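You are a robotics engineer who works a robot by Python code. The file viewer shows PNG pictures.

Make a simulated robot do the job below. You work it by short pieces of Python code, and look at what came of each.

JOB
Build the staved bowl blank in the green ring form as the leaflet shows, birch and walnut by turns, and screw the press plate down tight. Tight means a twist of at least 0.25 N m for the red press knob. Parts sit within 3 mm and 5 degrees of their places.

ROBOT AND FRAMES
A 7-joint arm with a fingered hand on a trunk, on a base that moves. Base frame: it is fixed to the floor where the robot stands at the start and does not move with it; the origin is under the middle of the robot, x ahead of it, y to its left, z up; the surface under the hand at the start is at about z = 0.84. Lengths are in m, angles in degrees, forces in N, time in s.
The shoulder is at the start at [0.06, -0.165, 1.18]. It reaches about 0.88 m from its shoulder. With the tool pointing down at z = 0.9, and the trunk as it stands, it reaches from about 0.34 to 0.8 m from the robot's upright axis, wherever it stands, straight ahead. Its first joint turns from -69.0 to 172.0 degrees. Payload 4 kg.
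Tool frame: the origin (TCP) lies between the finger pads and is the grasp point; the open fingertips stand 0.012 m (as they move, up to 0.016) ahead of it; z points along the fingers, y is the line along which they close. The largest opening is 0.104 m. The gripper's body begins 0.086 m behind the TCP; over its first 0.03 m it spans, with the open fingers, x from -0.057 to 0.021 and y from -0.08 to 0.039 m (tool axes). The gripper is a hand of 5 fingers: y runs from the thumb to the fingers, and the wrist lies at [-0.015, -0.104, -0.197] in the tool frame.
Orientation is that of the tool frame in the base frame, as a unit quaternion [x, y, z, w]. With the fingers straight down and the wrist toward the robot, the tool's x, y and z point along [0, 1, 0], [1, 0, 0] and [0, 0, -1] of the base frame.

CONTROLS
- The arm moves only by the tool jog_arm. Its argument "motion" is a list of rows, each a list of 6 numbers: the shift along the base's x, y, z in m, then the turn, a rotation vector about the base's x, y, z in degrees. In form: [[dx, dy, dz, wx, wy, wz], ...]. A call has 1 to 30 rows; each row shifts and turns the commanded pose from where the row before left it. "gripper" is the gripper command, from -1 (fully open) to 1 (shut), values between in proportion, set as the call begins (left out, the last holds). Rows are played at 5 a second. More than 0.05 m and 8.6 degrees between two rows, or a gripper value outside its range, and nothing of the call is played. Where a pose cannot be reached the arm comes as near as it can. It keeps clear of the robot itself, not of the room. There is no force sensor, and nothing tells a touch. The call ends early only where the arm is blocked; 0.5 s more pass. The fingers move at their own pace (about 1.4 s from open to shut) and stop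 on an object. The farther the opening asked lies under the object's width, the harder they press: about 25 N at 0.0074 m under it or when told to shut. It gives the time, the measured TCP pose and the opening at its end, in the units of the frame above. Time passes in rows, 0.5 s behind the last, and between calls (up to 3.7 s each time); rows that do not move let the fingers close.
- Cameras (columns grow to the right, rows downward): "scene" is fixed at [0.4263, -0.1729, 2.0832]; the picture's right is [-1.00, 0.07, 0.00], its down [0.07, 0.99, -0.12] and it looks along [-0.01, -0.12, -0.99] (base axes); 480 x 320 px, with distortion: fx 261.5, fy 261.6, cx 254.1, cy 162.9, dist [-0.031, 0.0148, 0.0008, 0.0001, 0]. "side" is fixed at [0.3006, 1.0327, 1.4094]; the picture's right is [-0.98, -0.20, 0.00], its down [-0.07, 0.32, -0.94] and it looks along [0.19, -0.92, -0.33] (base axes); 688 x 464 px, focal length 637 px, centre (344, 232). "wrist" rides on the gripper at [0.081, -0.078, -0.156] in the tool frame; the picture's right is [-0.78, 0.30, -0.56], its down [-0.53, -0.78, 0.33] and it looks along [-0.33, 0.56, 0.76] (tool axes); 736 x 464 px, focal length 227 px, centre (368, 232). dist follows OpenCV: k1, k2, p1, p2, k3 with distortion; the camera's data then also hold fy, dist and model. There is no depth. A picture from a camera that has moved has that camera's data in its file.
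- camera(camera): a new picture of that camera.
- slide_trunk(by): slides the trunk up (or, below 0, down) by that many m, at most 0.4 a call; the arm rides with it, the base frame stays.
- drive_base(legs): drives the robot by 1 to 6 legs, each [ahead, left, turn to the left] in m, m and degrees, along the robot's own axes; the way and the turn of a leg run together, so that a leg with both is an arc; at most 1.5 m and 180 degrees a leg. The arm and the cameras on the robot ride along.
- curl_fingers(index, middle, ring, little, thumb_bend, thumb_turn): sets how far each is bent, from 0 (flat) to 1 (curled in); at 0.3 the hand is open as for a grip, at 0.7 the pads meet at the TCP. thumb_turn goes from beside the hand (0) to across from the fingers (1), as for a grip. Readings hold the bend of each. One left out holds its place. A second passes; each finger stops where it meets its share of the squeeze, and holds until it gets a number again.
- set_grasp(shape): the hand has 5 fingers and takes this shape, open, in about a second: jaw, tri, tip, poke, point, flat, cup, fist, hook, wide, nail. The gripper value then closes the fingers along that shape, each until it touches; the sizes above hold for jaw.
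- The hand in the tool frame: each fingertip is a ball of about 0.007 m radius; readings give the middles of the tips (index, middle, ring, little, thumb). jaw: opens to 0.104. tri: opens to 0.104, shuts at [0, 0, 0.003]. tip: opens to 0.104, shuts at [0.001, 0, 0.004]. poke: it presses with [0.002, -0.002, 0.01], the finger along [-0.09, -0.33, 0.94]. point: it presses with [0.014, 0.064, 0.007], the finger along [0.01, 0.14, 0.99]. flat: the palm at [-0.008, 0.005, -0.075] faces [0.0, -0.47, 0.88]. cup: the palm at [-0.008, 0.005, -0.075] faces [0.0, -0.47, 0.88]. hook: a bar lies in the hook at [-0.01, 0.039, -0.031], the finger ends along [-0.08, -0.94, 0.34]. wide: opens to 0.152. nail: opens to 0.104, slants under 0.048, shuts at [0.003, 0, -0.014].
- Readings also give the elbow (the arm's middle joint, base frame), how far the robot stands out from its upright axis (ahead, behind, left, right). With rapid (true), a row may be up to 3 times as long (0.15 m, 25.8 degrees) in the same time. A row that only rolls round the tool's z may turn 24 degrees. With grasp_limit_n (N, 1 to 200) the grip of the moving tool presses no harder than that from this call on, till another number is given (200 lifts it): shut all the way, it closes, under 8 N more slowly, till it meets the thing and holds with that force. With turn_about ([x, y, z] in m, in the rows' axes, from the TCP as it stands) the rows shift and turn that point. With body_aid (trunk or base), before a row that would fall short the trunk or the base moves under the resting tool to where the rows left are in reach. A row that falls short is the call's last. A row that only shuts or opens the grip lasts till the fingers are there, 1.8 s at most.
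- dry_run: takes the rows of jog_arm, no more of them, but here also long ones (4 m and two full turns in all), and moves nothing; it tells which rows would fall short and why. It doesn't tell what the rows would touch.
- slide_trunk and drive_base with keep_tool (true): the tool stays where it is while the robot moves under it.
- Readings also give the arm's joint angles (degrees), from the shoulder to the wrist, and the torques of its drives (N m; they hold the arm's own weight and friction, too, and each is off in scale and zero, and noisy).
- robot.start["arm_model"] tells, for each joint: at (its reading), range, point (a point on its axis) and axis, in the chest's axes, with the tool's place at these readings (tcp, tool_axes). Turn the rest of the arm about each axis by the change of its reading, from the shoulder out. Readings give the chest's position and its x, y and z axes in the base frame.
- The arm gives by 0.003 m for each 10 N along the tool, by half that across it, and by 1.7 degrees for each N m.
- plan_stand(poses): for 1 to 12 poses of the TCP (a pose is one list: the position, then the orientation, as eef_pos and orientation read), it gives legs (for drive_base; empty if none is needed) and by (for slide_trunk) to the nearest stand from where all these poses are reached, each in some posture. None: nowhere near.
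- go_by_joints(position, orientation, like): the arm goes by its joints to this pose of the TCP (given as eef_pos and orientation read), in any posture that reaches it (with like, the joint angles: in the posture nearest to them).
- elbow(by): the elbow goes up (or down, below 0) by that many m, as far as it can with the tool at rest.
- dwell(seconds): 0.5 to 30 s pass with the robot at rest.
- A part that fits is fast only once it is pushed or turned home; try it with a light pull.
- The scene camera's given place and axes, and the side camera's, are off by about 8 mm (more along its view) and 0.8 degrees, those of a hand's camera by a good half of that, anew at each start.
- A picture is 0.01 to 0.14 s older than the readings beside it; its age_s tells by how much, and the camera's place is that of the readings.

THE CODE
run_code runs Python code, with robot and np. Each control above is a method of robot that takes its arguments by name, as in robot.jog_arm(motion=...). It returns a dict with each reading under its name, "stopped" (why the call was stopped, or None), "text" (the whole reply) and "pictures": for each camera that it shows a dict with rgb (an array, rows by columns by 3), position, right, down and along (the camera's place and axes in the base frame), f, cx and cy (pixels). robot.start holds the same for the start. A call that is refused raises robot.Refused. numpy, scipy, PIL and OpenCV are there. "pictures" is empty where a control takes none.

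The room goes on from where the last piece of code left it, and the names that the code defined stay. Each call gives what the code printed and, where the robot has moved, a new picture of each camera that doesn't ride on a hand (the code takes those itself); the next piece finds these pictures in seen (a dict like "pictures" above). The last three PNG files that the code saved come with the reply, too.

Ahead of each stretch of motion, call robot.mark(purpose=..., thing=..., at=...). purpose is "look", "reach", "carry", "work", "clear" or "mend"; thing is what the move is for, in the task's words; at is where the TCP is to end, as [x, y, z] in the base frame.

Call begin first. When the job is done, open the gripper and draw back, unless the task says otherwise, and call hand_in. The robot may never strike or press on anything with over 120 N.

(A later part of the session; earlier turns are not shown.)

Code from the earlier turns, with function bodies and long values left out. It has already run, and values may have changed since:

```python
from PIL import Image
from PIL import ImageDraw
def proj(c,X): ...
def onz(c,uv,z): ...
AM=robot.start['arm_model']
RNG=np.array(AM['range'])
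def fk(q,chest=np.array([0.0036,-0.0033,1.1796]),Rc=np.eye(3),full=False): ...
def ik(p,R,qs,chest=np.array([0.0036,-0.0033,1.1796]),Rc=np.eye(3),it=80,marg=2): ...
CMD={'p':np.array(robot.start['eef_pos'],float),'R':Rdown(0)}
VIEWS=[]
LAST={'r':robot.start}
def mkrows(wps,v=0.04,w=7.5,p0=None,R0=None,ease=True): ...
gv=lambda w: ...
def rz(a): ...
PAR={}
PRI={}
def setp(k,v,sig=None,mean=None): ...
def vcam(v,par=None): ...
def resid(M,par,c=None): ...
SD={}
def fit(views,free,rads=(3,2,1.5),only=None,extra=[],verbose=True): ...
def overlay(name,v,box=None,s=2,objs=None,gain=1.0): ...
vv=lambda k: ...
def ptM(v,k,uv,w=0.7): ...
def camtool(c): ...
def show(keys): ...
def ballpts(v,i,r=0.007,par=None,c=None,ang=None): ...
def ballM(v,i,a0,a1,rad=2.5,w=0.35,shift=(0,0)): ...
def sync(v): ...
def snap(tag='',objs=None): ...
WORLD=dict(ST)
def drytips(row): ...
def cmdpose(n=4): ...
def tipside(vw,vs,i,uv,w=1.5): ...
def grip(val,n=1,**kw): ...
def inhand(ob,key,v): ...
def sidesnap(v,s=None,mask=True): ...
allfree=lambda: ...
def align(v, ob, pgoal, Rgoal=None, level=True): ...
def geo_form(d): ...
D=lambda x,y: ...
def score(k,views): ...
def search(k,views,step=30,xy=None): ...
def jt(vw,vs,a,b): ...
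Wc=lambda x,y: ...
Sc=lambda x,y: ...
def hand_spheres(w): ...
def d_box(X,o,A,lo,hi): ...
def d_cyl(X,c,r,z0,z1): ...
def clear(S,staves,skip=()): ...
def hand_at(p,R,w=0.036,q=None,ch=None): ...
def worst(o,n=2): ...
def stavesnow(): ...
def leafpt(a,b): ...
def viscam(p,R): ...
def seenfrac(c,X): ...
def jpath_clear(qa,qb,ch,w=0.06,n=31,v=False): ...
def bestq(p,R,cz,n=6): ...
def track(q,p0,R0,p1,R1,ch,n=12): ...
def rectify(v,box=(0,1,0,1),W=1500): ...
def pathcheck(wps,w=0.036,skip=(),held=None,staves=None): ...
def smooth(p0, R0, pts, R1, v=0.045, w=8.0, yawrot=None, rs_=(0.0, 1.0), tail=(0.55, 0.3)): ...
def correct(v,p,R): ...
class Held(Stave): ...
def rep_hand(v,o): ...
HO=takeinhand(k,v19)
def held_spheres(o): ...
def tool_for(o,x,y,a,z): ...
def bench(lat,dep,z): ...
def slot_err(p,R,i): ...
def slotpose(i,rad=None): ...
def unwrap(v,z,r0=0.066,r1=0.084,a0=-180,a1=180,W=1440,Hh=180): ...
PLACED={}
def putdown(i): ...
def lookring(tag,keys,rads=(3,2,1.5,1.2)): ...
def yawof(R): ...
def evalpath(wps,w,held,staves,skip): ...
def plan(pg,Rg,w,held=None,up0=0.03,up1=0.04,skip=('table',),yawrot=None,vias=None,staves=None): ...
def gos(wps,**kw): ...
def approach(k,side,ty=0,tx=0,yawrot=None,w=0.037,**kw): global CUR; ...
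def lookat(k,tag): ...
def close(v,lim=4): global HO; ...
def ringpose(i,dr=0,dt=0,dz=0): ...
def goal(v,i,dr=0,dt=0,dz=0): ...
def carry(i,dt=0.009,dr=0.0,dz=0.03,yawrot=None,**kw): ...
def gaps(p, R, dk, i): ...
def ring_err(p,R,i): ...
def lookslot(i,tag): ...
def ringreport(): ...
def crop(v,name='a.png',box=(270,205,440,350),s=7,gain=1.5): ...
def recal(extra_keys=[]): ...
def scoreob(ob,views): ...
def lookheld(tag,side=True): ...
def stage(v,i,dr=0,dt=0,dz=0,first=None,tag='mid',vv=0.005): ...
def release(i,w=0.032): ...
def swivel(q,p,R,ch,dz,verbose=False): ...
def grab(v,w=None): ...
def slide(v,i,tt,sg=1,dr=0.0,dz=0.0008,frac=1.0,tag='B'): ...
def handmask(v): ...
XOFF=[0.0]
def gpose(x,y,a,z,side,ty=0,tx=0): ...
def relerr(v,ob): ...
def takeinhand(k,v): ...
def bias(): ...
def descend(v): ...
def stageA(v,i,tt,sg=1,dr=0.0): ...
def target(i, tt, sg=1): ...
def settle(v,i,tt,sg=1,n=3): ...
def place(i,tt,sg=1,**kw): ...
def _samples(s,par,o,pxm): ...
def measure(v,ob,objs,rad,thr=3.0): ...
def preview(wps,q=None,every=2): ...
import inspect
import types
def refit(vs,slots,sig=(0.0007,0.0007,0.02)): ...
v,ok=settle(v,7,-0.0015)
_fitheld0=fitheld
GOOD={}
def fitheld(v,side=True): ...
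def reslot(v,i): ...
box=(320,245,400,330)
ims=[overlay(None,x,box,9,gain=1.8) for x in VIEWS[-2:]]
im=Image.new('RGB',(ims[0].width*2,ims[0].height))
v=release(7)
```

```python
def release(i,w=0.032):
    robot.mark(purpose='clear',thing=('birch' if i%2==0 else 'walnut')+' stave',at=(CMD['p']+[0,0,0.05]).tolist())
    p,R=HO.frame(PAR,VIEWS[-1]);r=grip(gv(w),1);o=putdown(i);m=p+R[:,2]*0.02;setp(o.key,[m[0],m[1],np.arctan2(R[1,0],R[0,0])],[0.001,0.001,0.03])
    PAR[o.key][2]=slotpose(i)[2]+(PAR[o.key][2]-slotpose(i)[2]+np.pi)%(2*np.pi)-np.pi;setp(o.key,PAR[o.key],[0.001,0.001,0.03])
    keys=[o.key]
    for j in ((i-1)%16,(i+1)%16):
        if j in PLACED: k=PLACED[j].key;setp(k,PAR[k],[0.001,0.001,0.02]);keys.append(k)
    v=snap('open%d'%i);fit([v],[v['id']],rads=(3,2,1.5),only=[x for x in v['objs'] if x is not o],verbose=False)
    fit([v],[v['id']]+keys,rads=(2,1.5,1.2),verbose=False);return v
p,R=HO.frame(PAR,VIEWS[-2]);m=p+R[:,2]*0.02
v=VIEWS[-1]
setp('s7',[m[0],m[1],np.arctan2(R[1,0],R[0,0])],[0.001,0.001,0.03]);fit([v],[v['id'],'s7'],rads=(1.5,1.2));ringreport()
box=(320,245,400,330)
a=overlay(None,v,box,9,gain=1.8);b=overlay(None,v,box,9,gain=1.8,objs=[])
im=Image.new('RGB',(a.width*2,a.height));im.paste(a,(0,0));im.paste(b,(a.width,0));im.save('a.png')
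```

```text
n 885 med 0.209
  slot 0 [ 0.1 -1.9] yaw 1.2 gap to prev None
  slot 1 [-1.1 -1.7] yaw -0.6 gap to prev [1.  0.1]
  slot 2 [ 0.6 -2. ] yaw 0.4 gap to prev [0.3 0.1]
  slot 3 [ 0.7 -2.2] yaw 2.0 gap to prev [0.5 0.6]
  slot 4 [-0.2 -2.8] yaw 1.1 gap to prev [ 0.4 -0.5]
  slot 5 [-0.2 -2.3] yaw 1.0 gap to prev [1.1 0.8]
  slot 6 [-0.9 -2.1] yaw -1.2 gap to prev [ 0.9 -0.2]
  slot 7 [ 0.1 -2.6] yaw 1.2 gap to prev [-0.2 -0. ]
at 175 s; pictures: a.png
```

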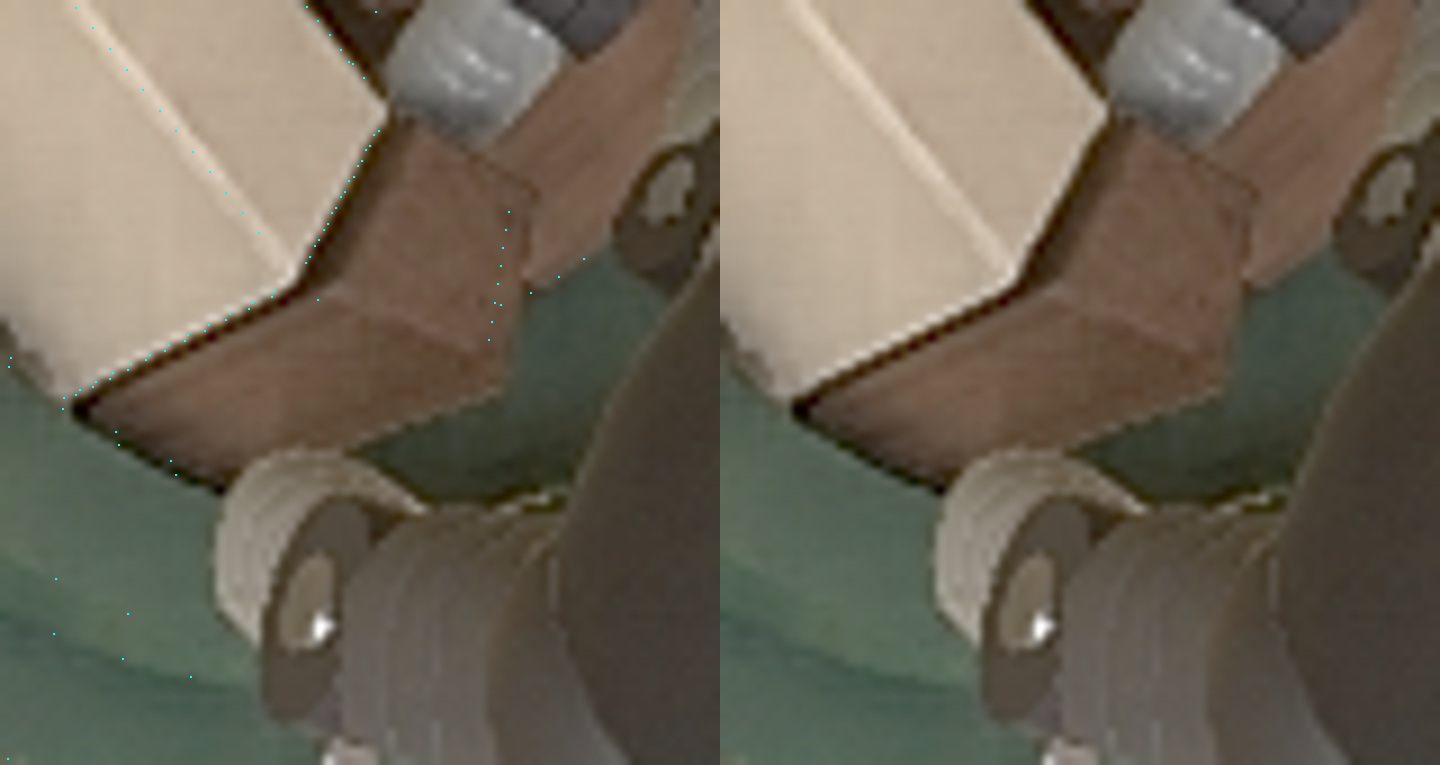

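```python
import copy
print(np.round(PAR['form.d']*1000,2),np.round(PAR['H']*1000,2),np.round(PAR['B.d']*1000,2),np.round(PAR['W.d']*1000,2),PRI['form.d'])
print([(x['id'],x['tag']) for x in VIEWS[-22:]])
SAVE=({k:x.copy() for k,x in PAR.items()},dict(PRI))
vs=[x for x in VIEWS if x['id'] in('v68','v72','v75','v79','v80','v82','v64')]
keys=[o.key for o in PLACED.values()]
for k in keys: setp(k,PAR[k],[0.001,0.001,0.03])
setp('form.d',PAR['form.d'],[0.003]+[1e-5]*7)
only=list(WORLD.values())
for dz in (0,0.0015):
    PAR['form.d'][0]=SAVE[0]['form.d'][0]+dz
    Ms=fit(vs,[x['id'] for x in vs]+keys+['form.d'],rads=(2,1.5,1.2,1.2),only=only)
    print(np.round(PAR['form.d'][0]*1000,2),SD['form.d'][0]*1000);ringreport()
a=overlay(None,VIEWS[-1],box,9,gain=1.8);a.save('a.png')
```

```text
[ 17.42 104.8   16.88  91.78  77.32  37.03   3.99 135.86  75.3    2.95] [68.18] [38.59 28.39 17.94] [19.26 14.08 18.55] (array([0.018 , 0.1049, 0.0169, 0.0919, 0.0777, 0.0371, 0.0038, 0.1359, 0.0752, 0.003 ]), array([0.003 , 0.003 , 0.003 , 0.003 , 0.003 , 0.003 , 0.003 , 0.003 , 0.0001, 0.003 ]))
[('v61', 'hoverW6'), ('v62', 'atW6'), ('v63', 'gripW6'), ('v64', 'hover5'), ('v65', 'A5'), ('v66', 'B5'), ('v67', 'C5'), ('v68', 'open5'), ('v69', 'hoverB1'), ('v70', 'atB1'), ('v71', 'gripB1'), ('v72', 'hover6'), ('v73', 'A6'), ('v74', 'B6'), ('v75', 'open6'), ('v76', 'hoverW4'), ('v77', 'atW4'), ('v78', 'gripW4'), ('v79', 'hover7'), ('v80', 'A7'), ('v81', 'B7'), ('v82', 'open7')]
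Traceback (most recent call last):
  File "code103", line 8, in <module>
    setp('form.d',PAR['form.d'],[0.003]+[1e-5]*7)
    ~~~~^^^^^^^^^^^^^^^^^^^^^^^^^^^^^^^^^^^^^^^^^
ValueError: operands could not be broadcast together with shapes (10,) (8,)
at 175 s; pictures: none, as the robot has not moved
```

```python
setp('form.d',SAVE[0]['form.d'].copy(),[0.003]+[1e-5]*9)
only=list(WORLD.values())
for dz in (0,0.0015):
    PAR['form.d'][0]=SAVE[0]['form.d'][0]+dz
    Ms=fit(vs,[x['id'] for x in vs]+keys+['form.d'],rads=(2,1.5,1.2,1.2),only=only)
    print(np.round(PAR['form.d'][0]*1000,2),SD['form.d'][0]*1000);ringreport()
a=overlay(None,VIEWS[-1],box,9,gain=1.8);a.save('a.png')
```

```text
n 5252 med 0.186
18.12 0.0870756869282271
  slot 0 [-0.7 -1.3] yaw 0.6 gap to prev None
  slot 1 [-1.4 -1.7] yaw 0.2 gap to prev [ 0.1 -0.5]
  slot 2 [ 0.4 -1.4] yaw -0.4 gap to prev [0.9 0.3]
  slot 3 [ 0.7 -2. ] yaw 1.2 gap to prev [0.2 0.1]
  slot 4 [-0.  -2.5] yaw 1.1 gap to prev [ 0.4 -0.2]
  slot 5 [-0.2 -2.4] yaw 1.4 gap to prev [0.7 0.4]
  slot 6 [-0.6 -2.1] yaw -1.3 gap to prev [ 1.  -0.2]
  slot 7 [ 0.4 -2.9] yaw 1.4 gap to prev [-0.3 -0.1]
n 5257 med 0.185
18.13 0.08709106719918498
  slot 0 [-0.8 -1.3] yaw 0.6 gap to prev None
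  slot 1 [-1.4 -1.6] yaw 0.3 gap to prev [ 0.1 -0.5]
  slot 2 [ 0.4 -1.4] yaw -0.4 gap to prev [0.9 0.3]
  slot 3 [ 0.7 -2. ] yaw 1.2 gap to prev [0.2 0. ]
  slot 4 [-0.  -2.5] yaw 1.1 gap to prev [ 0.4 -0.2]
  slot 5 [-0.2 -2.4] yaw 1.4 gap to prev [0.7 0.4]
  slot 6 [-0.6 -2.1] yaw -1.2 gap to prev [ 1.1 -0.2]
  slot 7 [ 0.4 -2.9] yaw 1.4 gap to prev [-0.3 -0.1]
at 175 s; pictures: a.png
```

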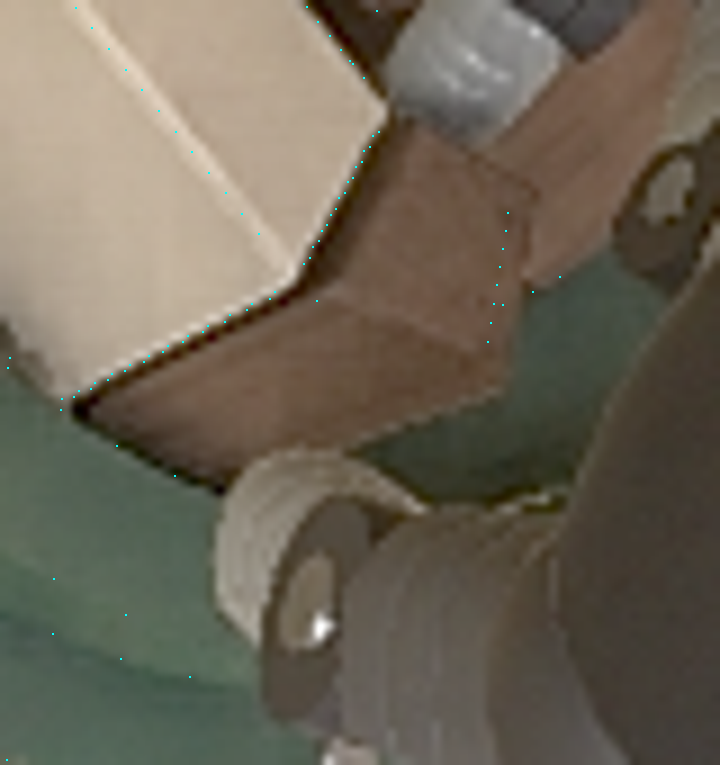

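```python
PRI['form.d']=(PAR['form.d'].copy(),np.full(10,1e-4))
v=VIEWS[-1];c=vcam(v);zt_=PAR['zt'][0]+PAR['form.d'][0]+PAR['H'][0]
uv=np.array([(505,388),(541,193),(338,290),(415,118)])/9+[320,245]
F=PAR['form'][:2];a7=slotpose(7)[2]
def polar(X,a): d=rz(-a)[:2,:2]@(X[:2]-F);return np.round(d*1000,1)
for dz in (0,0.001):
    X=[onz(c,u,zt_+dz) for u in uv];print([polar(x,a7) for x in X])
uvb=np.array([(297,288),(388,110)])/9+[320,245]
print([polar(onz(c,u,zt_),a7) for u in uvb])
p,R=PLACED[6].frame(PAR);print([polar(x,a7) for x in (PLACED[6].verts(PAR)@R.T+p)[4:]])
p,R=PLACED[7].frame(PAR);print([polar(x,a7) for x in (PLACED[7].verts(PAR)@R.T+p)[4:]])
```

```text
[array([73.7,  8.8]), array([55.2,  7.2]), array([72.7, -8.8]), array([54.7, -6.9])]
[array([74.1,  8.3]), array([55.8,  6.7]), array([73.2, -9.2]), array([55.3, -7.3])]
[array([ 74.2, -12.3]), array([55.3, -9.6])]
[array([ 57. , -47.2]), array([ 73.7, -12.5]), array([55.3, -9.3]), array([ 43.1, -34.9])]
[array([ 74.4, -12.7]), array([74.8,  6.6]), array([56.2,  4.3]), array([55.9, -9.7])]
at 175 s; pictures: none, as the robot has not moved
```

```python
def wire(v,obs,box,s,gain=1.8):
    im=overlay(None,v,box,s,gain=gain,objs=[]);d=ImageDraw.Draw(im);c=vcam(v)
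    for ob in obs:
        p,R=ob.frame(PAR,v);u=(proj(c,ob.verts(PAR)@R.T+p)-box[:2])*s
        for a,b,_,_ in ob.E: d.line([*u[a],*u[b]],fill=(0,255,255),width=1)
    return im
def cat(ims,name='a.png'):
    im=Image.new('RGB',(sum(a.width for a in ims),max(a.height for a in ims)));x=0
    for a in ims: im.paste(a,(x,0));x+=a.width
    im.save(name)
x,y,a,z=ringpose(7,-0.0004,-0.0004);setp('s7',[x,y,a],[0.001,0.001,0.03])
vs_=sidesnap(v)
fit([v,vs_],['s7'],rads=(1.2,1.2),only=[PLACED[7]]);ringreport()
cat([wire(v,[PLACED[7],PLACED[6]],box,9),wire(vs_,[PLACED[7],PLACED[6]],(378,222,428,272),15)])
cat([overlay(None,vs_,(378,222,428,272),15,gain=1.5,objs=[])],'b.png')
```

```text
n 38 med 0.391
  slot 0 [-0.8 -1.3] yaw 0.6 gap to prev None
  slot 1 [-1.4 -1.6] yaw 0.3 gap to prev [ 0.1 -0.5]
  slot 2 [ 0.4 -1.4] yaw -0.4 gap to prev [0.9 0.3]
  slot 3 [ 0.7 -2. ] yaw 1.2 gap to prev [0.2 0. ]
  slot 4 [-0.  -2.5] yaw 1.1 gap to prev [ 0.4 -0.2]
  slot 5 [-0.2 -2.4] yaw 1.4 gap to prev [0.7 0.4]
  slot 6 [-0.6 -2.1] yaw -1.2 gap to prev [ 1.1 -0.2]
  slot 7 [-1.3 -0.4] yaw -1.0 gap to prev [1.8 2. ]
at 175 s; pictures: a.png, b.png
```

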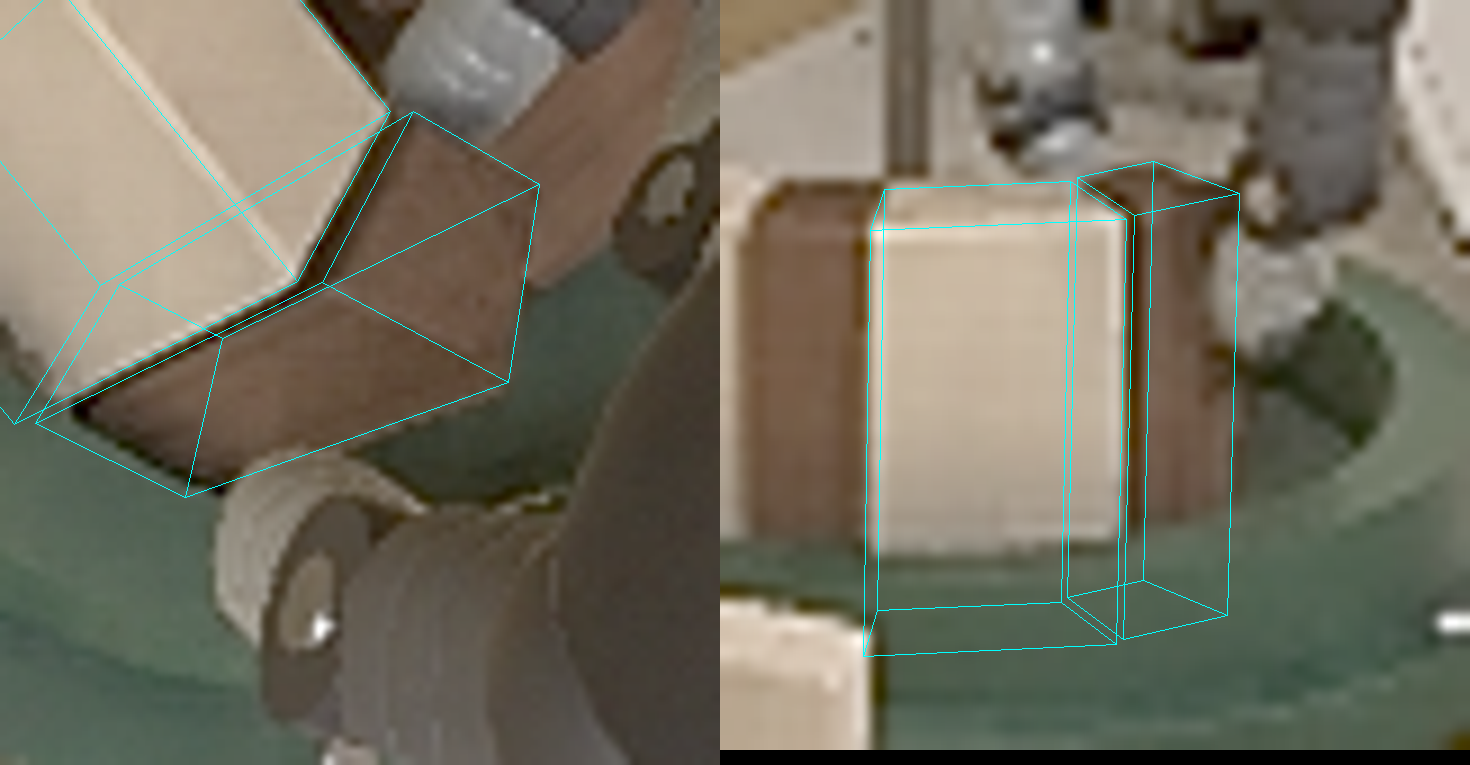

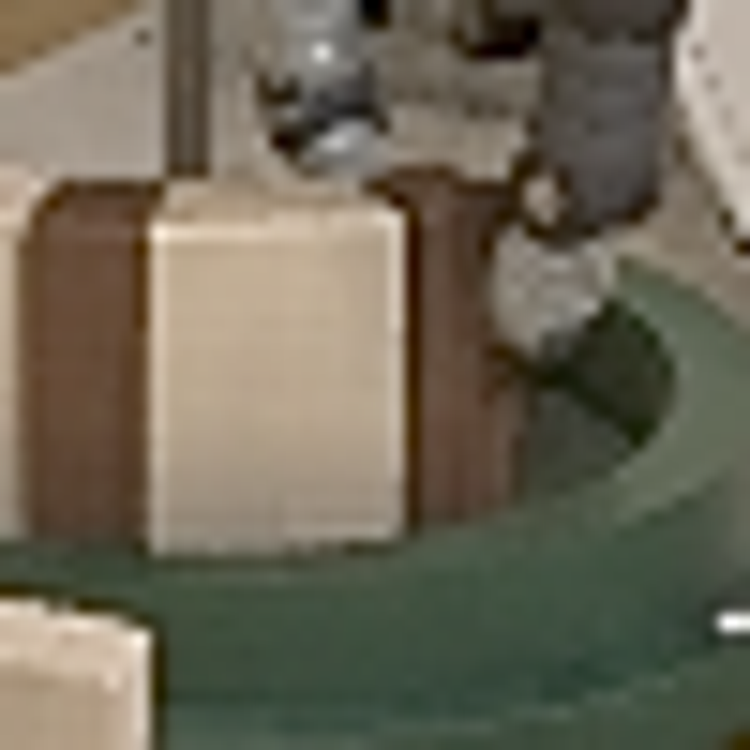

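```python
setp('s7',PAR['s7'],[0.0007,0.0007,0.02])
XOFF[0]=0
ch=np.array(LAST['r']['chest position']);q0=np.array(LAST['r']['joint angles']);S0=stavesnow()
def reachtest(p,R,yawrot=None,q=None,chz=None):
    c_=ch.copy()
    if chz: c_[2]=chz
    wps=smooth(CMD['p'],CMD['R'],[CMD['p']+[0,0,0.08],p+[0,0,0.08],p],R,yawrot=yawrot);q=q0.copy() if q is None else q;okall=True
    for w_ in wps: q,ok=ik(w_[0],w_[1],q,c_,it=25);okall&=ok
    return q,okall,np.minimum(q-RNG[:,0],RNG[:,1]-q).min(),c_
for k in ['B4','B5','B6']:
  for side in 'IO':
    for ty,tx in [(0,0),(10,0),(-10,0),(0,-8)]:
        p,R=gpose(*S0[k],side,ty,tx);q,ok,m,c_=reachtest(p,R)
        print(k,side,ty,tx,round(yawof(R)),np.round(q),ok,round(m),worst(clear(hand_at(p,R,0.037,q,c_),S0,skip=(k,'table')),2))
```

```text
B4 I 0 0 -76 [  26.   27. -102.   99.  -43.  -62.  170.] True 2 [('B5', 24), ('B6', 72)]
B4 I 10 0 -76 [ 19.  27. -99. 106. -54. -67. 170.] True 2 [('B5', 18), ('B6', 67)]
B4 I -10 0 -76 [  32.   27. -107.   90.  -32.  -59.  170.] True 2 [('B5', 27), ('B6', 78)]
B4 I 0 -8 -76 [ 25.  29. -97. 101. -37. -64. 170.] True 2 [('B5', 18), ('B6', 65)]
B4 O 0 0 104 [  31.   48.  -96.   90.   41. -102.   -5.] True 13 [('B5', 21), ('B6', 81)]
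B4 O 10 0 104 [ 35.  43. -96.  80.  43. -95.  -4.] True 20 [('B5', 23), ('B6', 83)]
B4 O -10 0 104 [  27.   52.  -96.   99.   39. -111.   -8.] True 4 [('B5', 19), ('B6', 77)]
B4 O 0 -8 104 [  35.   48. -103.   93.   38. -103.   -0.] True 12 [('B5', 25), ('B6', 85)]
B5 I 0 0 76 [  16.   59.  -84.  107.   34. -112.   18.] True 3 [('B6', 7), ('B4', 14)]
B5 I 10 0 76 [  20.   56.  -85.   99.   40. -106.   18.] True 9 [('B6', 7), ('B4', 15)]
B5 I -10 0 76 [   8.   56.  -76.  115.   23. -113.   14.] True 2 [('B6', 6), ('B4', 13)]
B5 I 0 -8 76 [  25.   62.  -96.  108.   33. -112.   24.] True 3 [('B4', 9), ('B6', 11)]
B5 O 0 0 -104 [ 17.  21. -81.  98. -65. -54. 170.] True 2 [('B6', 10), ('B4', 11)]
B5 O 10 0 -104 [ 11.  18. -80. 105. -76. -61. 170.] True 2 [('B6', 9), ('B4', 10)]
B5 O -10 0 -104 [ 23.  22. -82.  90. -55. -50. 170.] True 2 [('B6', 10), ('B4', 12)]
B5 O 0 -8 -104 [ 16.  21. -76. 102. -60. -56. 170.] True 2 [('B6', 5), ('B4', 16)]
B6 I 0 0 70 [   9.   63.  -74.  108.   35. -112.   16.] True 3 [('B5', 11), ('form', 66)]
B6 I 10 0 70 [  15.   61.  -77.   99.   41. -106.   17.] True 9 [('B5', 11), ('form', 65)]
B6 I -10 0 70 [   2.   59.  -67.  116.   25. -113.   13.] True 2 [('B5', 10), ('form', 67)]
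B6 I 0 -8 70 [  18.   67.  -87.  108.   34. -112.   23.] True 3 [('B5', 6), ('B4', 65)]
B6 O 0 0 -110 [ 16.  26. -75. 100. -64. -54. 170.] True 2 [('B5', 8), ('form', 68)]
B6 O 10 0 -110 [ 11.  23. -74. 107. -74. -60. 170.] True 2 [('B5', 7), ('form', 69)]
B6 O -10 0 -110 [ 22.  28. -77.  92. -54. -50. 170.] True 2 [('B5', 8), ('W6', 67)]
B6 O 0 -8 -110 [ 14.  26. -70. 104. -59. -56. 170.] True 2 [('B5', 13), ('form', 64)]
at 175 s; pictures: none, as the robot has not moved
```

```python
def dry(wps):
    rows=mkrows([(x[0],x[1],1.0) for x in wps],w=360)[0]
    if len(rows)>30: rows=mkrows([(x[0],x[1],1.0) for x in wps[1::2]+[wps[-1]]],w=360)[0]
    return robot.dry_run(motion=rows)
for k,side,ty,tx in [('B4','O',8,0),('B4','I',0,0),('B5','O',0,0),('B6','O',0,0),('B5','I',10,0),('B6','I',10,0),('B6','I',20,0)]:
    p,R=gpose(*S0[k],side,ty,tx)
    wps=smooth(CMD['p'],CMD['R'],[CMD['p']+[0,0,0.08],p+[0,0,0.08],p],R)
    d=dry(wps);print(k,side,ty,[ (cz,)+tuple(np.round(x) if x is not None else None for x in bestq(p,R,cz,8)) for cz in (1.24,1.34)]);print('   ',d['text'][:400])
print(d.keys())
```

```text
B4 O 8 [(1.24, array([ 24.,  24., -63.,  83.,  10., -74., -13.]), np.float64(41.0)), (1.34, array([ 20.,  15., -50.,  71., -11., -80., -32.]), np.float64(35.0))]
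    every row is in reach
fingertips at the last pose, as now bent (base frame): [[0.517, -0.033, 0.897], [0.539, -0.055, 0.948], [0.556, -0.053, 0.954], [0.569, -0.052, 0.958], [0.528, -0.079, 0.898]]
B4 I 0 [(1.24, array([  55.,   39., -143.,   99.,    9.,  -76., -154.]), np.float64(4.0)), (1.34, array([  40.,   36., -137.,   89.,   -8.,  -81., -160.]), np.float64(10.0))]
    every row is in reach
fingertips at the last pose, as now bent (base frame): [[0.528, -0.078, 0.897], [0.513, -0.054, 0.95], [0.497, -0.056, 0.958], [0.485, -0.057, 0.964], [0.517, -0.032, 0.898]]
B5 O 0 [(1.24, array([  42.,   44., -122.,   98.,    5.,  -61., -141.]), np.float64(25.0)), (1.34, array([  34.,   41., -124.,   88.,   -4.,  -72., -144.]), np.float64(23.0))]
    every row is in reach
fingertips at the last pose, as now bent (base frame): [[0.494, -0.145, 0.897], [0.492, -0.117, 0.95], [0.477, -0.111, 0.958], [0.466, -0.106, 0.964], [0.506, -0.1, 0.898]]
B6 O 0 [(1.24, array([  38.,   50., -115.,  100.,    3.,  -60., -143.]), np.float64(29.0)), (1.34, array([  34.,   49., -124.,   90.,    0.,  -74., -142.]), np.float64(23.0))]
    every row is in reach
fingertips at the last pose, as now bent (base frame): [[0.488, -0.206, 0.897], [0.489, -0.178, 0.95], [0.474, -0.17, 0.958], [0.464, -0.164, 0.964], [0.504, -0.162, 0.898]]
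B5 I 10 [(1.24, array([ 14.,  23., -46.,  99.,   2., -74.,   1.]), np.float64(41.0)), (1.34, array([  8.,  26., -49.,  88.,   2., -88.,  -7.]), np.float64(27.0))]
    every row is in reach
fingertips at the last pose, as now bent (base frame): [[0.505, -0.101, 0.897], [0.516, -0.131, 0.947], [0.532, -0.137, 0.952], [0.544, -0.142, 0.956], [0.494, -0.146, 0.898]]
B6 I 10 [(1.24, array([ 11.,  34., -46., 100.,  12., -79.,   6.]), np.float64(36.0)), (1.34, array([  7.,  29., -41.,  89.,   2., -87.,  -9.]), np.float64(28.0))]
    every row is in reach
fingertips at the last pose, as now bent (base frame): [[0.504, -0.163, 0.897], [0.511, -0.195, 0.947], [0.527, -0.203, 0.952], [0.538, -0.209, 0.956], [0.487, -0.207, 0.898]]
B6 I 20 [(1.24, array([ 15.,  37., -50.,  90.,  19., -77.,  11.]), np.float64(38.0)), (1.34, array([ 12.,  32., -45.,  78.,   7., -84.,  -4.]), np.float64(31.0))]
    every row is in reach
fingertips at the last pose, as now bent (base frame): [[0.504, -0.163, 0.897], [0.519, -0.198, 0.943], [0.535, -0.206, 0.945], [0.547, -0.212, 0.947], [0.488, -0.207, 0.898]]
dict_keys(['stopped', 'text', 'every row is in reach', 'fingertips at the last pose, as now bent (base frame)', 'pictures'])
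at 175 s; pictures: scene, side
```

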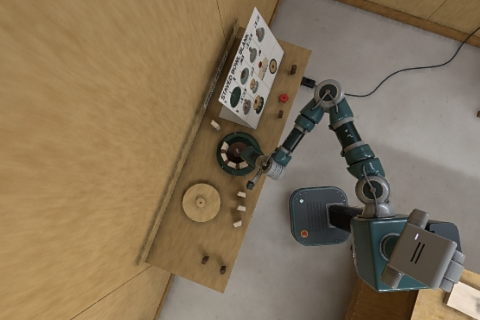

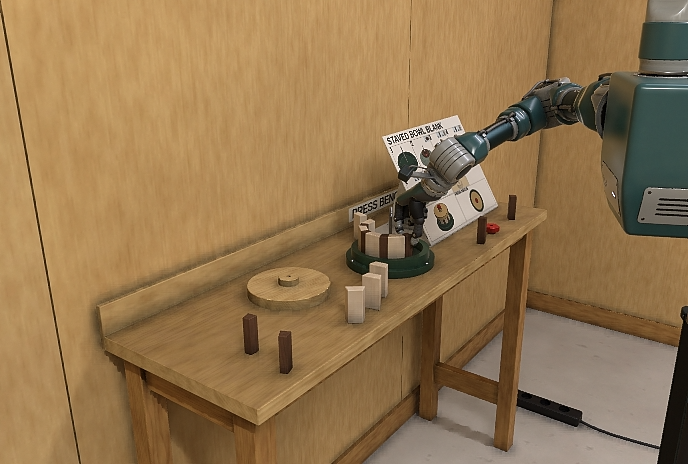

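```python
def ringst(n):
    o={k:x for k,x in S0.items() if k in [kk for kk,ob in WORLD.items() if ob in PLACED.values()]}
    for j in n: o[('B' if j%2==0 else 'W')+'_%d'%j]=slotpose(j)
    return o
for i,side,tys,others in [(8,'I',(0,10,20),[]),(8,'O',(0,8),[]),(9,'O',(-10,0,10),[8]),(10,'O',(-10,0,10),[8,9]),(10,'I',(0,20),[8,9]),(11,'O',(-10,0,10),[8,9,10]),(12,'I',(0,10,20,25),[8,9,10,11]),(12,'O',(-10,0,),[8,9,10,11]),(13,'I',(0,10),[8,9,10,11,12]),(14,'I',(0,10,20),[8,9,10,11,12,13,15])]:
    for ty in tys:
        p,R=gpose(*slotpose(i),side,ty,0)
        yr=yawof(R)-yawof(CMD['R'])
        if side=='I' and i==8: yr=156-yawof(CMD['R'])
        q,ok,m,c_=reachtest(p,R,yr)
        print(i,side,ty,round(yawof(R)),np.round(q),ok,round(m),worst(clear(hand_at(p,R,0.032,q,c_),ringst(others),skip=('table',)),4))
for ty in (10,15,20,25):
  for tx in (0,5,-5):
    p,R=gpose(*S0['B7'],'I',ty,tx);q,ok,m,c_=reachtest(p,R)
    print('B7 I',ty,tx,np.round(q),ok,round(m),worst(clear(hand_at(p,R,0.037,q,c_),S0,skip=('B7','table')),4))
p,R=gpose(*S0['B7'],'O',0,0);q,ok,m,c_=reachtest(p,R)
print('B7 O',np.round(q),ok,round(m),worst(clear(hand_at(p,R,0.037,q,c_),S0,skip=('B7','table')),4))
```

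```text
8 I 0 156 [ 27.  69. -86.  84.  41. -65. -74.] True 50 [('rod', 4), ('W4', 10), ('B1', 19), ('form', 29)]
8 I 10 156 [ 31.  67. -92.  83.  36. -62. -69.] True 53 [('rod', 5), ('W4', 10), ('B1', 12), ('form', 29)]
8 I 20 156 [ 34.  64. -98.  81.  32. -59. -64.] True 49 [('B1', 5), ('W4', 5), ('rod', 10), ('W6', 28)]
8 O 0 -24 [ -22.   76.  -52.  132.  -11. -113.  112.] True 2 [('rod', 11), ('W4', 11), ('B1', 21), ('form', 29)]
8 O 8 -24 [ -24.   62.  -39.  131.   -8. -113.  100.] True 2 [('rod', 11), ('W4', 11), ('B1', 21), ('form', 29)]
9 O -10 -2 [ -24.   63.  -39.  130.   -8. -113.   71.] True 2 [('B_8', 8), ('rod', 14), ('W4', 21), ('form', 29)]
9 O 0 -2 [ -24.   59.  -32.  126.    2. -113.   66.] True 2 [('B_8', 8), ('rod', 12), ('W4', 23), ('form', 29)]
9 O 10 -2 [ -23.   58.  -28.  122.   13. -113.   64.] True 2 [('B_8', 8), ('rod', 12), ('W4', 25), ('form', 29)]
10 O -10 21 [ -21.   59.  -29.  122.   10. -113.   35.] True 2 [('W_9', 12), ('rod', 12), ('B_8', 18), ('form', 29)]
10 O 0 21 [ -21.   64.  -30.  115.   22. -113.   37.] True 2 [('rod', 11), ('W_9', 12), ('B_8', 20), ('form', 29)]
10 O 10 21 [ -19.   68.  -31.  107.   33. -113.   38.] True 2 [('rod', 11), ('W_9', 12), ('B_8', 20), ('form', 29)]
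10 I 0 -159 [ 21.  29. -34.  90. -87. -54. 170.] True 2 [('rod', 4), ('W_9', 11), ('B_8', 18), ('form', 29)]
10 I 20 -159 [  23.    6.  -16.  100. -120.  -83.  170.] True 2 [('B_8', 5), ('W_9', 5), ('rod', 10), ('W4', 26)]
11 O -10 43 [ -18.   67.  -32.  108.   31. -113.    9.] True 2 [('B_10', 8), ('rod', 14), ('W_9', 22), ('form', 29)]
11 O 0 43 [ -14.   74.  -38.  100.   41. -112.   12.] True 3 [('B_10', 8), ('rod', 12), ('W_9', 24), ('form', 29)]
11 O 10 43 [  -7.   76.  -45.   91.   48. -107.   13.] True 8 [('B_10', 8), ('rod', 12), ('W_9', 26), ('form', 29)]
12 I 0 -114 [ 14.  61. -69.  99. -33. -65. 170.] True 2 [('rod', 4), ('W_11', 11), ('B_10', 18), ('form', 29)]
12 I 10 -114 [  6.  56. -61. 107. -43. -70. 170.] True 2 [('rod', 5), ('W_11', 10), ('B_10', 11), ('form', 29)]
12 I 20 -114 [ -0.  51. -55. 113. -53. -77. 170.] True 2 [('B_10', 5), ('W_11', 5), ('rod', 10), ('W_9', 26)]
12 I 25 -114 [ -3.  47. -52. 116. -58. -81. 170.] True 2 [('B_10', 2), ('W_11', 2), ('rod', 13), ('W_9', 23)]
12 O -10 66 [  -6.   75.  -45.   92.   46. -108.  -16.] True 7 [('W_11', 12), ('rod', 12), ('B_10', 18), ('form', 29)]
12 O 0 66 [   4.   76.  -54.   83.   49. -101.  -13.] True 14 [('rod', 11), ('W_11', 12), ('leaflet', 19), ('B_10', 20)]
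13 I 0 -92 [ 22.  78. -93. 103. -11. -84. 170.] True 2 [('rod', 6), ('B_12', 8), ('W_11', 23), ('form', 29)]
13 I 10 -92 [  7.  74. -75. 110. -21. -87. 170.] True 2 [('rod', 7), ('B_12', 8), ('W_11', 16), ('B_10', 27)]
14 I 0 -69 [  27.   85. -104.  105.   -6. -101.  158.] True 14 [('rod', 4), ('W_13', 11), ('W_15', 11), ('B_12', 18)]
14 I 10 -69 [  22.   91. -102.  110.   -6. -111.  166.] True 4 [('rod', 5), ('W_13', 10), ('B_12', 11), ('W_15', 12)]
14 I 20 -69 [  -8.   77.  -62.  114.  -19. -113.  157.] True 2 [('B_12', 5), ('W_13', 5), ('rod', 10), ('W_15', 12)]
B7 I 10 0 [ 46.  35. -25.  41. -97. -98. 170.] True 2 [('wall', -18), ('B8', 47), ('board', 48), ('leaflet', 49)]
B7 I 10 5 [  52.   29.    2.   37. -131. -105.  170.] False 2 [('wall', -23), ('B8', 45), ('board', 48), ('form', 54)]
B7 I 10 -5 [ 42.  38. -35.  47. -81. -95. 170.] True 2 [('wall', -12), ('leaflet', 42), ('B8', 49), ('board', 49)]
B7 I 15 0 [ 41.  32. -25.  50. -98. -99. 170.] True 2 [('wall', -2), ('B8', 44), ('board', 49), ('form', 49)]
B7 I 15 5 [  49.   25.    1.   45. -130. -109.  170.] False 2 [('wall', -8), ('B8', 41), ('board', 49), ('form', 49)]
B7 I 15 -5 [ 38.  35. -30.  54. -86. -97. 170.] True 2 [('wall', 3), ('leaflet', 43), ('B8', 46), ('board', 49)]
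B7 I 20 0 [  39.   28.  -19.   57. -105. -104.  170.] True 2 [('wall', 13), ('B8', 38), ('form', 43), ('board', 49)]
B7 I 20 5 [  46.   21.    1.   53. -131. -113.  170.] False 2 [('wall', 7), ('B8', 35), ('form', 43), ('board', 49)]
B7 I 20 -5 [  36.   31.  -25.   61.  -93. -101.  170.] True 2 [('wall', 19), ('B8', 41), ('form', 43), ('leaflet', 45)]
B7 I 25 0 [  39.   22.  -10.   62. -115. -111.  170.] True 2 [('wall', 29), ('B8', 33), ('form', 38), ('board', 49)]
B7 I 25 5 [  40.   20.   -7.   60. -123. -113.  170.] False 2 [('wall', 23), ('B8', 31), ('form', 38), ('W5', 43)]
B7 I 25 -5 [  35.   26.  -18.   66. -101. -107.  170.] True 2 [('wall', 35), ('B8', 36), ('form', 38), ('leaflet', 45)]
B7 O [  49.   63.  -66.   23.   26. -111.  -26.] True 4 [('leaflet', -63), ('wall', 29), ('board', 37), ('rib', 66)]
at 175 s; pictures: none, as the robot has not moved
```

```python
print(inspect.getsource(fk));print(robot.start['arm_model'])
import linecache
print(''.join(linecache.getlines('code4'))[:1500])
used=set()
def names_(co):
    s=set(co.co_names)
    for c2 in co.co_consts:
        if hasattr(c2,'co_names'): s|=names_(c2)
    return s
for k_,f_ in list(globals().items()):
    if isinstance(f_,types.FunctionType) and f_.__globals__ is globals(): used|=names_(f_.__code__)
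    if isinstance(f_,type) and f_.__name__ in('Obj','Stave','Lathe','Held'):
        for g_ in vars(f_).values():
            if isinstance(g_,types.FunctionType): used|=names_(g_.__code__)
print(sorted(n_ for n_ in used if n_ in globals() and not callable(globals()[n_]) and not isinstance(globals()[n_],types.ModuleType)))
```

```text
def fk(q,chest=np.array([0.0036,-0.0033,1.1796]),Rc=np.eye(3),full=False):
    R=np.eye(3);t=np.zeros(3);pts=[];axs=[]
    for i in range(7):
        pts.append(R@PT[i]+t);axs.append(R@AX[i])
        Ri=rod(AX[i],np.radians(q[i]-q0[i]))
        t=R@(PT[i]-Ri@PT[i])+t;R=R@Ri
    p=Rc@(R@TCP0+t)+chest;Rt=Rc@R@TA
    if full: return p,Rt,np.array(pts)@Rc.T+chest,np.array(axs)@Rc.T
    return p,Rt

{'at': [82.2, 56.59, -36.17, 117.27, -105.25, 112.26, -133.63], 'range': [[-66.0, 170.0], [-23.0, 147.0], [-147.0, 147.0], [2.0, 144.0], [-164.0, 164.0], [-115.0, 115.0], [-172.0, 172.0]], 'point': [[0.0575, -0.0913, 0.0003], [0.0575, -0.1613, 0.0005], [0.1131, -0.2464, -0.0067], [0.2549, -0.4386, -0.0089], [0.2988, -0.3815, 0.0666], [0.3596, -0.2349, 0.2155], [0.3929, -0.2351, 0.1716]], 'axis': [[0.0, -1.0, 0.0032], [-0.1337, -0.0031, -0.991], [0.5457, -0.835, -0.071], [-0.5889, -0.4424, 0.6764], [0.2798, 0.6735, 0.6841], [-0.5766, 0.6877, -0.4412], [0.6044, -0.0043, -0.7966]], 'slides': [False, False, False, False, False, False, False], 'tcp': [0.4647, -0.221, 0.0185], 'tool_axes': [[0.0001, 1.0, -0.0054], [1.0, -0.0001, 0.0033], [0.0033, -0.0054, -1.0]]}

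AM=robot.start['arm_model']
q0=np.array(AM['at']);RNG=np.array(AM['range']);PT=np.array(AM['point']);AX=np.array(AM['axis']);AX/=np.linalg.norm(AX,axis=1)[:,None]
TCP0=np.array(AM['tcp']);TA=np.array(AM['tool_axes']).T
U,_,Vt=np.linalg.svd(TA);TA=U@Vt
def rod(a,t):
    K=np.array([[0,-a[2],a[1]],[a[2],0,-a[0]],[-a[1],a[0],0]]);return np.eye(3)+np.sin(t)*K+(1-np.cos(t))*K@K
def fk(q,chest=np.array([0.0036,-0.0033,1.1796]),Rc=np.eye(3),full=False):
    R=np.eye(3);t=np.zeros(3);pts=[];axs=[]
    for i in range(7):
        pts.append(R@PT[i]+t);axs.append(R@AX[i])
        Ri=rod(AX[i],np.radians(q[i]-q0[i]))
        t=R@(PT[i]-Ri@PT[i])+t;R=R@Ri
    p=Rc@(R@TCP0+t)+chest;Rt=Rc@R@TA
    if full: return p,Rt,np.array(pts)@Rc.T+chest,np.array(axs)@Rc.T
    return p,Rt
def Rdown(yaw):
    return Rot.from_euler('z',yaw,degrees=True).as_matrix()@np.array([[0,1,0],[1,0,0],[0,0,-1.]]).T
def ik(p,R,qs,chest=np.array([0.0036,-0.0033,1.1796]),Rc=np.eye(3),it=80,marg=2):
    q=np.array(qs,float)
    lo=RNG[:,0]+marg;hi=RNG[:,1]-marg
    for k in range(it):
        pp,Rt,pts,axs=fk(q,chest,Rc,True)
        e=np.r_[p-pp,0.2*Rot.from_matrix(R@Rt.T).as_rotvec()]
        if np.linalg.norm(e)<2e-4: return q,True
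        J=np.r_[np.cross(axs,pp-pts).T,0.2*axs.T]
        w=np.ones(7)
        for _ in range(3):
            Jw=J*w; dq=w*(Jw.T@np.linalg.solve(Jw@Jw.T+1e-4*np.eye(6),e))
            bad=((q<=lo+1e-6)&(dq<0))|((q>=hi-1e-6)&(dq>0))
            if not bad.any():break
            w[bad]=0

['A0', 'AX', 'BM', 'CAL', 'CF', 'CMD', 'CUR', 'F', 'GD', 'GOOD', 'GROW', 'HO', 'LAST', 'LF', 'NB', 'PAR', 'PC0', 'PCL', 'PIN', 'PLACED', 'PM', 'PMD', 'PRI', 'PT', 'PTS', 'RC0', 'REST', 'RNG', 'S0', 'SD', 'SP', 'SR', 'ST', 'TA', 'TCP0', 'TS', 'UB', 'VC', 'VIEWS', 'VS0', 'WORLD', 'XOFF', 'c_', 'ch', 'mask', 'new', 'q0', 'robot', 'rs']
at 175 s; pictures: none, as the robot has not moved
```

```python
q0=np.array(AM['at'])
for k_,f_ in list(globals().items()):
    if isinstance(f_,types.FunctionType) and f_.__globals__ is globals():
        x_=names_(f_.__code__)&{'F','c_','ch','mask','new','S0'}
        if x_: print(k_,x_)
def reachtest(p,R,yawrot=None,q=None,chz=None,start=None):
    c_=np.array(LAST['r']['chest position'])
    if chz: c_[2]=chz
    p0,R0=(CMD['p'],CMD['R']) if start is None else start
    wps=smooth(p0,R0,[p0+[0,0,0.08],p+[0,0,0.08],p],R,yawrot=yawrot);q=np.array(LAST['r']['joint angles']) if q is None else q;okall=True;m=999
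    for w_ in wps: q,ok=ik(w_[0],w_[1],q,c_,it=25);okall&=ok;m=min(m,np.minimum(q-RNG[:,0],RNG[:,1]-q).min())
    return q,okall,m,c_
print(fk(np.array(LAST['r']['joint angles']),np.array(LAST['r']['chest position']))[0],CMD['p'])
for k in ['B4','B5','B6']:
  for side in 'IO':
    for ty,tx in [(0,0),(10,0),(-10,0),(0,-8)]:
        p,R=gpose(*S0[k],side,ty,tx);q,ok,m,c_=reachtest(p,R)
        print(k,side,ty,tx,round(yawof(R)),np.round(q),ok,round(m),worst(clear(hand_at(p,R,0.037,q,c_),S0,skip=(k,'table')),2))
for i,side,tys,others in [(8,'I',(0,10,20),[]),(8,'O',(0,8),[]),(9,'O',(-10,0,10),[8]),(10,'O',(-10,0,10),[8,9]),(10,'I',(0,20),[8,9]),(11,'O',(-10,0,10),[8,9,10]),(12,'I',(0,10,20,25),[8,9,10,11]),(12,'O',(-10,0,),[8,9,10,11]),(13,'I',(0,10),[8,9,10,11,12]),(14,'I',(0,10,20),[8,9,10,11,12,13,15])]:
    for ty in tys:
        p,R=gpose(*slotpose(i),side,ty,0)
        yr=yawof(R)-yawof(CMD['R'])
        q,ok,m,c_=reachtest(p,R,yr)
        print(i,side,ty,round(yawof(R)),np.round(q),ok,round(m),worst(clear(hand_at(p,R,0.032,q,c_),ringst(others),skip=('table',)),4))
for ty in (15,20,25):
  for tx in (0,-5,-10):
    p,R=gpose(*S0['B7'],'I',ty,tx);q,ok,m,c_=reachtest(p,R)
    print('B7 I',ty,tx,np.round(q),ok,round(m),worst(clear(hand_at(p,R,0.037,q,c_),S0,skip=('B7','table')),4))
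```

```text
proj {'c_'}
measure {'c_'}
d_cyl {'c_'}
clear {'c_'}
seenfrac {'mask'}
unwrap {'c_'}
polar {'F'}
cat {'new'}
reachtest {'ch'}
ringst {'S0'}
[ 0.4546 -0.3275  0.9245] [ 0.455  -0.3297  0.9195]
B4 I 0 0 -76 [  78.   18.  -99.   91.   60. -110.  149.] True 2 [('B5', 24), ('B6', 72)]
B4 I 10 0 -76 [  74.   22.  -97.   99.   50. -110.  156.] True 2 [('B5', 18), ('B6', 67)]
B4 I -10 0 -76 [  80.   14. -102.   82.   69. -110.  141.] True 2 [('B5', 27), ('B6', 78)]
B4 I 0 -8 -76 [  73.   23.  -90.   93.   58. -108.  145.] True 2 [('B5', 18), ('B6', 65)]
B4 O 0 0 104 [ 71.  38. -86.  83. 111. -64. -71.] True 16 [('B5', 21), ('B6', 81)]
B4 O 10 0 104 [ 71.  33. -85.  72. 115. -74. -70.] True 16 [('B5', 23), ('B6', 83)]
B4 O -10 0 104 [ 71.  44. -88.  91. 107. -54. -72.] True 16 [('B5', 19), ('B6', 77)]
B4 O 0 -8 104 [ 73.  36. -88.  85. 103. -66. -63.] True 17 [('B5', 25), ('B6', 85)]
B5 I 0 0 76 [ 71.  56. -90. 100. 102. -46. -43.] True 16 [('B6', 7), ('B4', 14)]
B5 I 10 0 76 [ 69.  52. -86.  91. 111. -56. -47.] True 16 [('B6', 7), ('B4', 15)]
B5 I -10 0 76 [ 73.  59. -95. 107.  88. -38. -36.] True 16 [('B6', 6), ('B4', 13)]
B5 I 0 -8 76 [ 73.  52. -90. 100.  94. -53. -34.] True 17 [('B4', 9), ('B6', 11)]
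B5 O 0 0 -104 [  79.   26.  -99.   90.   73. -112.  170.] True 2 [('B6', 10), ('B4', 11)]
B5 O 10 0 -104 [  74.   28.  -94.   95.   62. -113.  170.] False 2 [('B6', 9), ('B4', 10)]
B5 O -10 0 -104 [  82.   23. -104.   82.   83. -110.  161.] True 2 [('B6', 10), ('B4', 12)]
B5 O 0 -8 -104 [  76.   31.  -93.   95.   71. -109.  169.] True 2 [('B6', 5), ('B4', 16)]
B6 I 0 0 70 [ 70.  64. -89. 100. 105. -45. -46.] True 17 [('B5', 11), ('form', 66)]
B6 I 10 0 70 [ 68.  60. -86.  92. 114. -54. -49.] True 17 [('B5', 11), ('form', 65)]
B6 I -10 0 70 [ 72.  67. -94. 108.  91. -36. -38.] True 16 [('B5', 10), ('form', 67)]
B6 I 0 -8 70 [ 72.  60. -90. 101.  95. -52. -36.] True 17 [('B5', 6), ('B4', 65)]
B6 O 0 0 -110 [  78.   34.  -98.   92.   73. -112.  170.] True 2 [('B5', 8), ('form', 68)]
B6 O 10 0 -110 [  72.   37.  -92.   97.   62. -113.  170.] False 2 [('B5', 7), ('form', 69)]
B6 O -10 0 -110 [  82.   32. -103.   84.   83. -110.  161.] True 2 [('B5', 8), ('W6', 67)]
B6 O 0 -8 -110 [  74.   39.  -91.   97.   71. -109.  168.] True 2 [('B5', 13), ('form', 64)]
8 I 0 156 [  75.   60.  -90.   76.  110. -104. -139.] True 11 [('rod', 4), ('W4', 10), ('B1', 19), ('form', 29)]
8 I 10 156 [  76.   56.  -92.   76.  105. -108. -132.] True 7 [('rod', 5), ('W4', 10), ('B1', 12), ('form', 29)]
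8 I 20 156 [  76.   51.  -94.   74.  102. -112. -125.] True 3 [('B1', 5), ('W4', 5), ('rod', 10), ('W6', 28)]
8 O 0 -24 [ 68.  86. -93. 124.  35. -60.  82.] True 15 [('rod', 11), ('W4', 11), ('B1', 21), ('form', 29)]
8 O 8 -24 [ 67.  90. -94. 123.  36. -49.  84.] True 15 [('rod', 11), ('W4', 11), ('B1', 21), ('form', 29)]
9 O -10 -2 [ 69.  90. -94. 123.  37. -49.  54.] True 16 [('B_8', 8), ('rod', 14), ('W4', 21), ('form', 29)]
9 O 0 -2 [ 68.  93. -94. 119.  49. -38.  48.] True 16 [('B_8', 8), ('rod', 12), ('W4', 23), ('form', 29)]
9 O 10 -2 [ 67.  95. -93. 114.  68. -28.  35.] True 16 [('B_8', 8), ('rod', 12), ('W4', 25), ('form', 29)]
10 O -10 21 [ 69.  94. -94. 114.  64. -30.   9.] True 17 [('W_9', 12), ('rod', 12), ('B_8', 18), ('form', 29)]
10 O 0 21 [ 69.  93. -93. 107.  91. -30. -11.] True 16 [('rod', 11), ('W_9', 12), ('B_8', 20), ('form', 29)]
10 O 10 21 [ 70.  92. -94. 100. 115. -34. -28.] True 16 [('rod', 11), ('W_9', 12), ('B_8', 20), ('form', 29)]
10 I 0 -159 [  76.   59.  -92.   75.   87. -113.  170.] False 2 [('rod', 4), ('W_9', 11), ('B_8', 18), ('form', 29)]
10 I 20 -159 [  63.   61.  -75.   84.   67. -113.  170.] False 2 [('B_8', 5), ('W_9', 5), ('rod', 10), ('W4', 26)]
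11 O -10 43 [ 71.  92. -94. 100. 110. -33. -53.] True 17 [('B_10', 8), ('rod', 14), ('W_9', 22), ('form', 29)]
11 O 0 43 [ 71.  88. -93.  92. 122. -43. -59.] True 17 [('B_10', 8), ('rod', 12), ('W_9', 24), ('form', 29)]
11 O 10 43 [ 71.  84. -92.  83. 131. -54. -62.] True 17 [('B_10', 8), ('rod', 12), ('W_9', 26), ('form', 29)]
12 I 0 -114 [  69.   64.  -84.   91.   58. -107.  141.] True 8 [('rod', 4), ('W_11', 11), ('B_10', 18), ('form', 29)]
12 I 10 -114 [  68.   67.  -85.   99.   52. -103.  151.] True 12 [('rod', 5), ('W_11', 10), ('B_10', 11), ('form', 29)]
12 I 20 -114 [  66.   69.  -86.  106.   44. -101.  160.] True 12 [('B_10', 5), ('W_11', 5), ('rod', 10), ('W_9', 26)]
12 I 25 -114 [ 65.  70. -87. 108.  40. -99. 165.] True 7 [('B_10', 2), ('W_11', 2), ('rod', 13), ('W_9', 23)]
12 O -10 66 [ 71.  84. -91.  84. 129. -51. -89.] True 17 [('W_11', 12), ('rod', 12), ('B_10', 18), ('form', 29)]
12 O 0 66 [ 71.  78. -89.  75. 130. -63. -85.] True 17 [('rod', 11), ('W_11', 12), ('leaflet', 19), ('B_10', 20)]
13 I 0 -92 [ 70.  67. -87.  95.  50. -96. 123.] True 18 [('rod', 6), ('B_12', 8), ('W_11', 23), ('form', 29)]
13 I 10 -92 [ 69.  71. -87. 102.  44. -90. 132.] True 18 [('rod', 7), ('B_12', 8), ('W_11', 16), ('B_10', 27)]
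14 I 0 -69 [ 71.  69. -88.  97.  44. -83. 105.] True 18 [('rod', 4), ('W_13', 11), ('W_15', 11), ('B_12', 18)]
14 I 10 -69 [ 69.  75. -88. 103.  41. -74. 113.] True 17 [('rod', 5), ('W_13', 10), ('B_12', 11), ('W_15', 12)]
14 I 20 -69 [ 66.  79. -89. 106.  34. -65. 123.] True 16 [('B_12', 5), ('W_13', 5), ('rod', 10), ('W_15', 12)]
B7 I 15 0 [ 71.  41. -81.  42.  48. -96. 143.] True 15 [('wall', -2), ('B8', 44), ('board', 49), ('form', 49)]
B7 I 15 -5 [ 71.  45. -80.  47.  52. -94. 144.] True 17 [('wall', 3), ('leaflet', 43), ('B8', 46), ('board', 49)]
B7 I 15 -10 [ 70.  48. -79.  50.  55. -91. 145.] True 19 [('wall', 10), ('leaflet', 38), ('B8', 48), ('form', 49)]
B7 I 20 0 [ 70.  44. -81.  49.  46. -96. 149.] True 16 [('wall', 13), ('B8', 38), ('form', 43), ('board', 49)]
B7 I 20 -5 [ 70.  47. -81.  53.  49. -93. 151.] True 18 [('wall', 19), ('B8', 41), ('form', 43), ('leaflet', 45)]
B7 I 20 -10 [ 69.  50. -80.  56.  52. -90. 152.] True 18 [('wall', 25), ('leaflet', 39), ('form', 43), ('B8', 44)]
B7 I 25 0 [ 68.  46. -82.  54.  43. -95. 155.] True 17 [('wall', 29), ('B8', 33), ('form', 38), ('board', 49)]
B7 I 25 -5 [ 68.  49. -81.  58.  46. -92. 157.] True 15 [('wall', 35), ('B8', 36), ('form', 38), ('leaflet', 45)]
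B7 I 25 -10 [ 68.  52. -80.  61.  49. -89. 158.] True 14 [('form', 37), ('B8', 39), ('leaflet', 40), ('wall', 41)]
at 175 s; pictures: none, as the robot has not moved
```

```python
XOFF[0]=0
v=approach('B6','I',2,w=0.035);v=grab(v)
if v is not None: crop(v)
```

```text
path len 0.24 rows 18 top 0.975 margin 13 mm (B1) ik True q~[ 73.  65. -87. 101. 107. -51. -43.] jm 16
t 178.9 p [ 0.4963 -0.1834  0.9407] err mm [0.8 1.7 1.3] deg [ 0.36  0.15 -0.58] w 0.0341 q [74.2, 64.8, -87.4, 102.0, 106.8, -50.9, -42.0] chest 1.2413 stopped None
v83 hoverB6 cam-tool vs cmd mm [1.5 1.3 0.8] deg [ 0.16  0.14 -0.35] vs read [ 0.7 -0.4 -0.4]
  B6 score 0.81 80 shift [ 0.1 -0.3 -0.1]
t 180.1 p [ 0.4952 -0.1865  0.9002] err mm [0.6 0.  0.9] deg [ 0.43  0.19 -0.63] w 0.0341 q [69.5, 63.5, -88.0, 99.4, 106.0, -47.1, -45.3] chest 1.2413 stopped None
v84 atB6 cam-tool vs cmd mm [ 0.5  1.3 -0.1] deg [ 0.29  0.2  -0.43] vs read [-0.1  1.3 -0.9]
  B6 score 0.72 67 shift [-0.   0.   0.3]
  centring mm [-0.5  0.5  0.3]
t 181.6 p [ 0.4953 -0.1864  0.9005] err mm [0.7 0.1 1.2] deg [ 0.42  0.19 -0.74] w 0.0136 q [69.5, 63.5, -88.0, 99.5, 106.0, -47.1, -45.2] chest 1.2413 stopped None
[0.0007, 0.0131, 0.0038] [-0.0003, -0.0156, 0.0029]
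v85 gripB6 cam-tool vs cmd mm [0.5 1.4 0.2] deg [ 0.3   0.17 -0.45] vs read [-0.2  1.3 -1. ]
  held score 0.80 n 73 in hand [-0.4 -1.5  3.9] [-0.96  0.37 -0.5 ] +- [0.28 0.32 0.58 0.25 0.27 0.56]
at 182 s; pictures: scene, side, a.png
```

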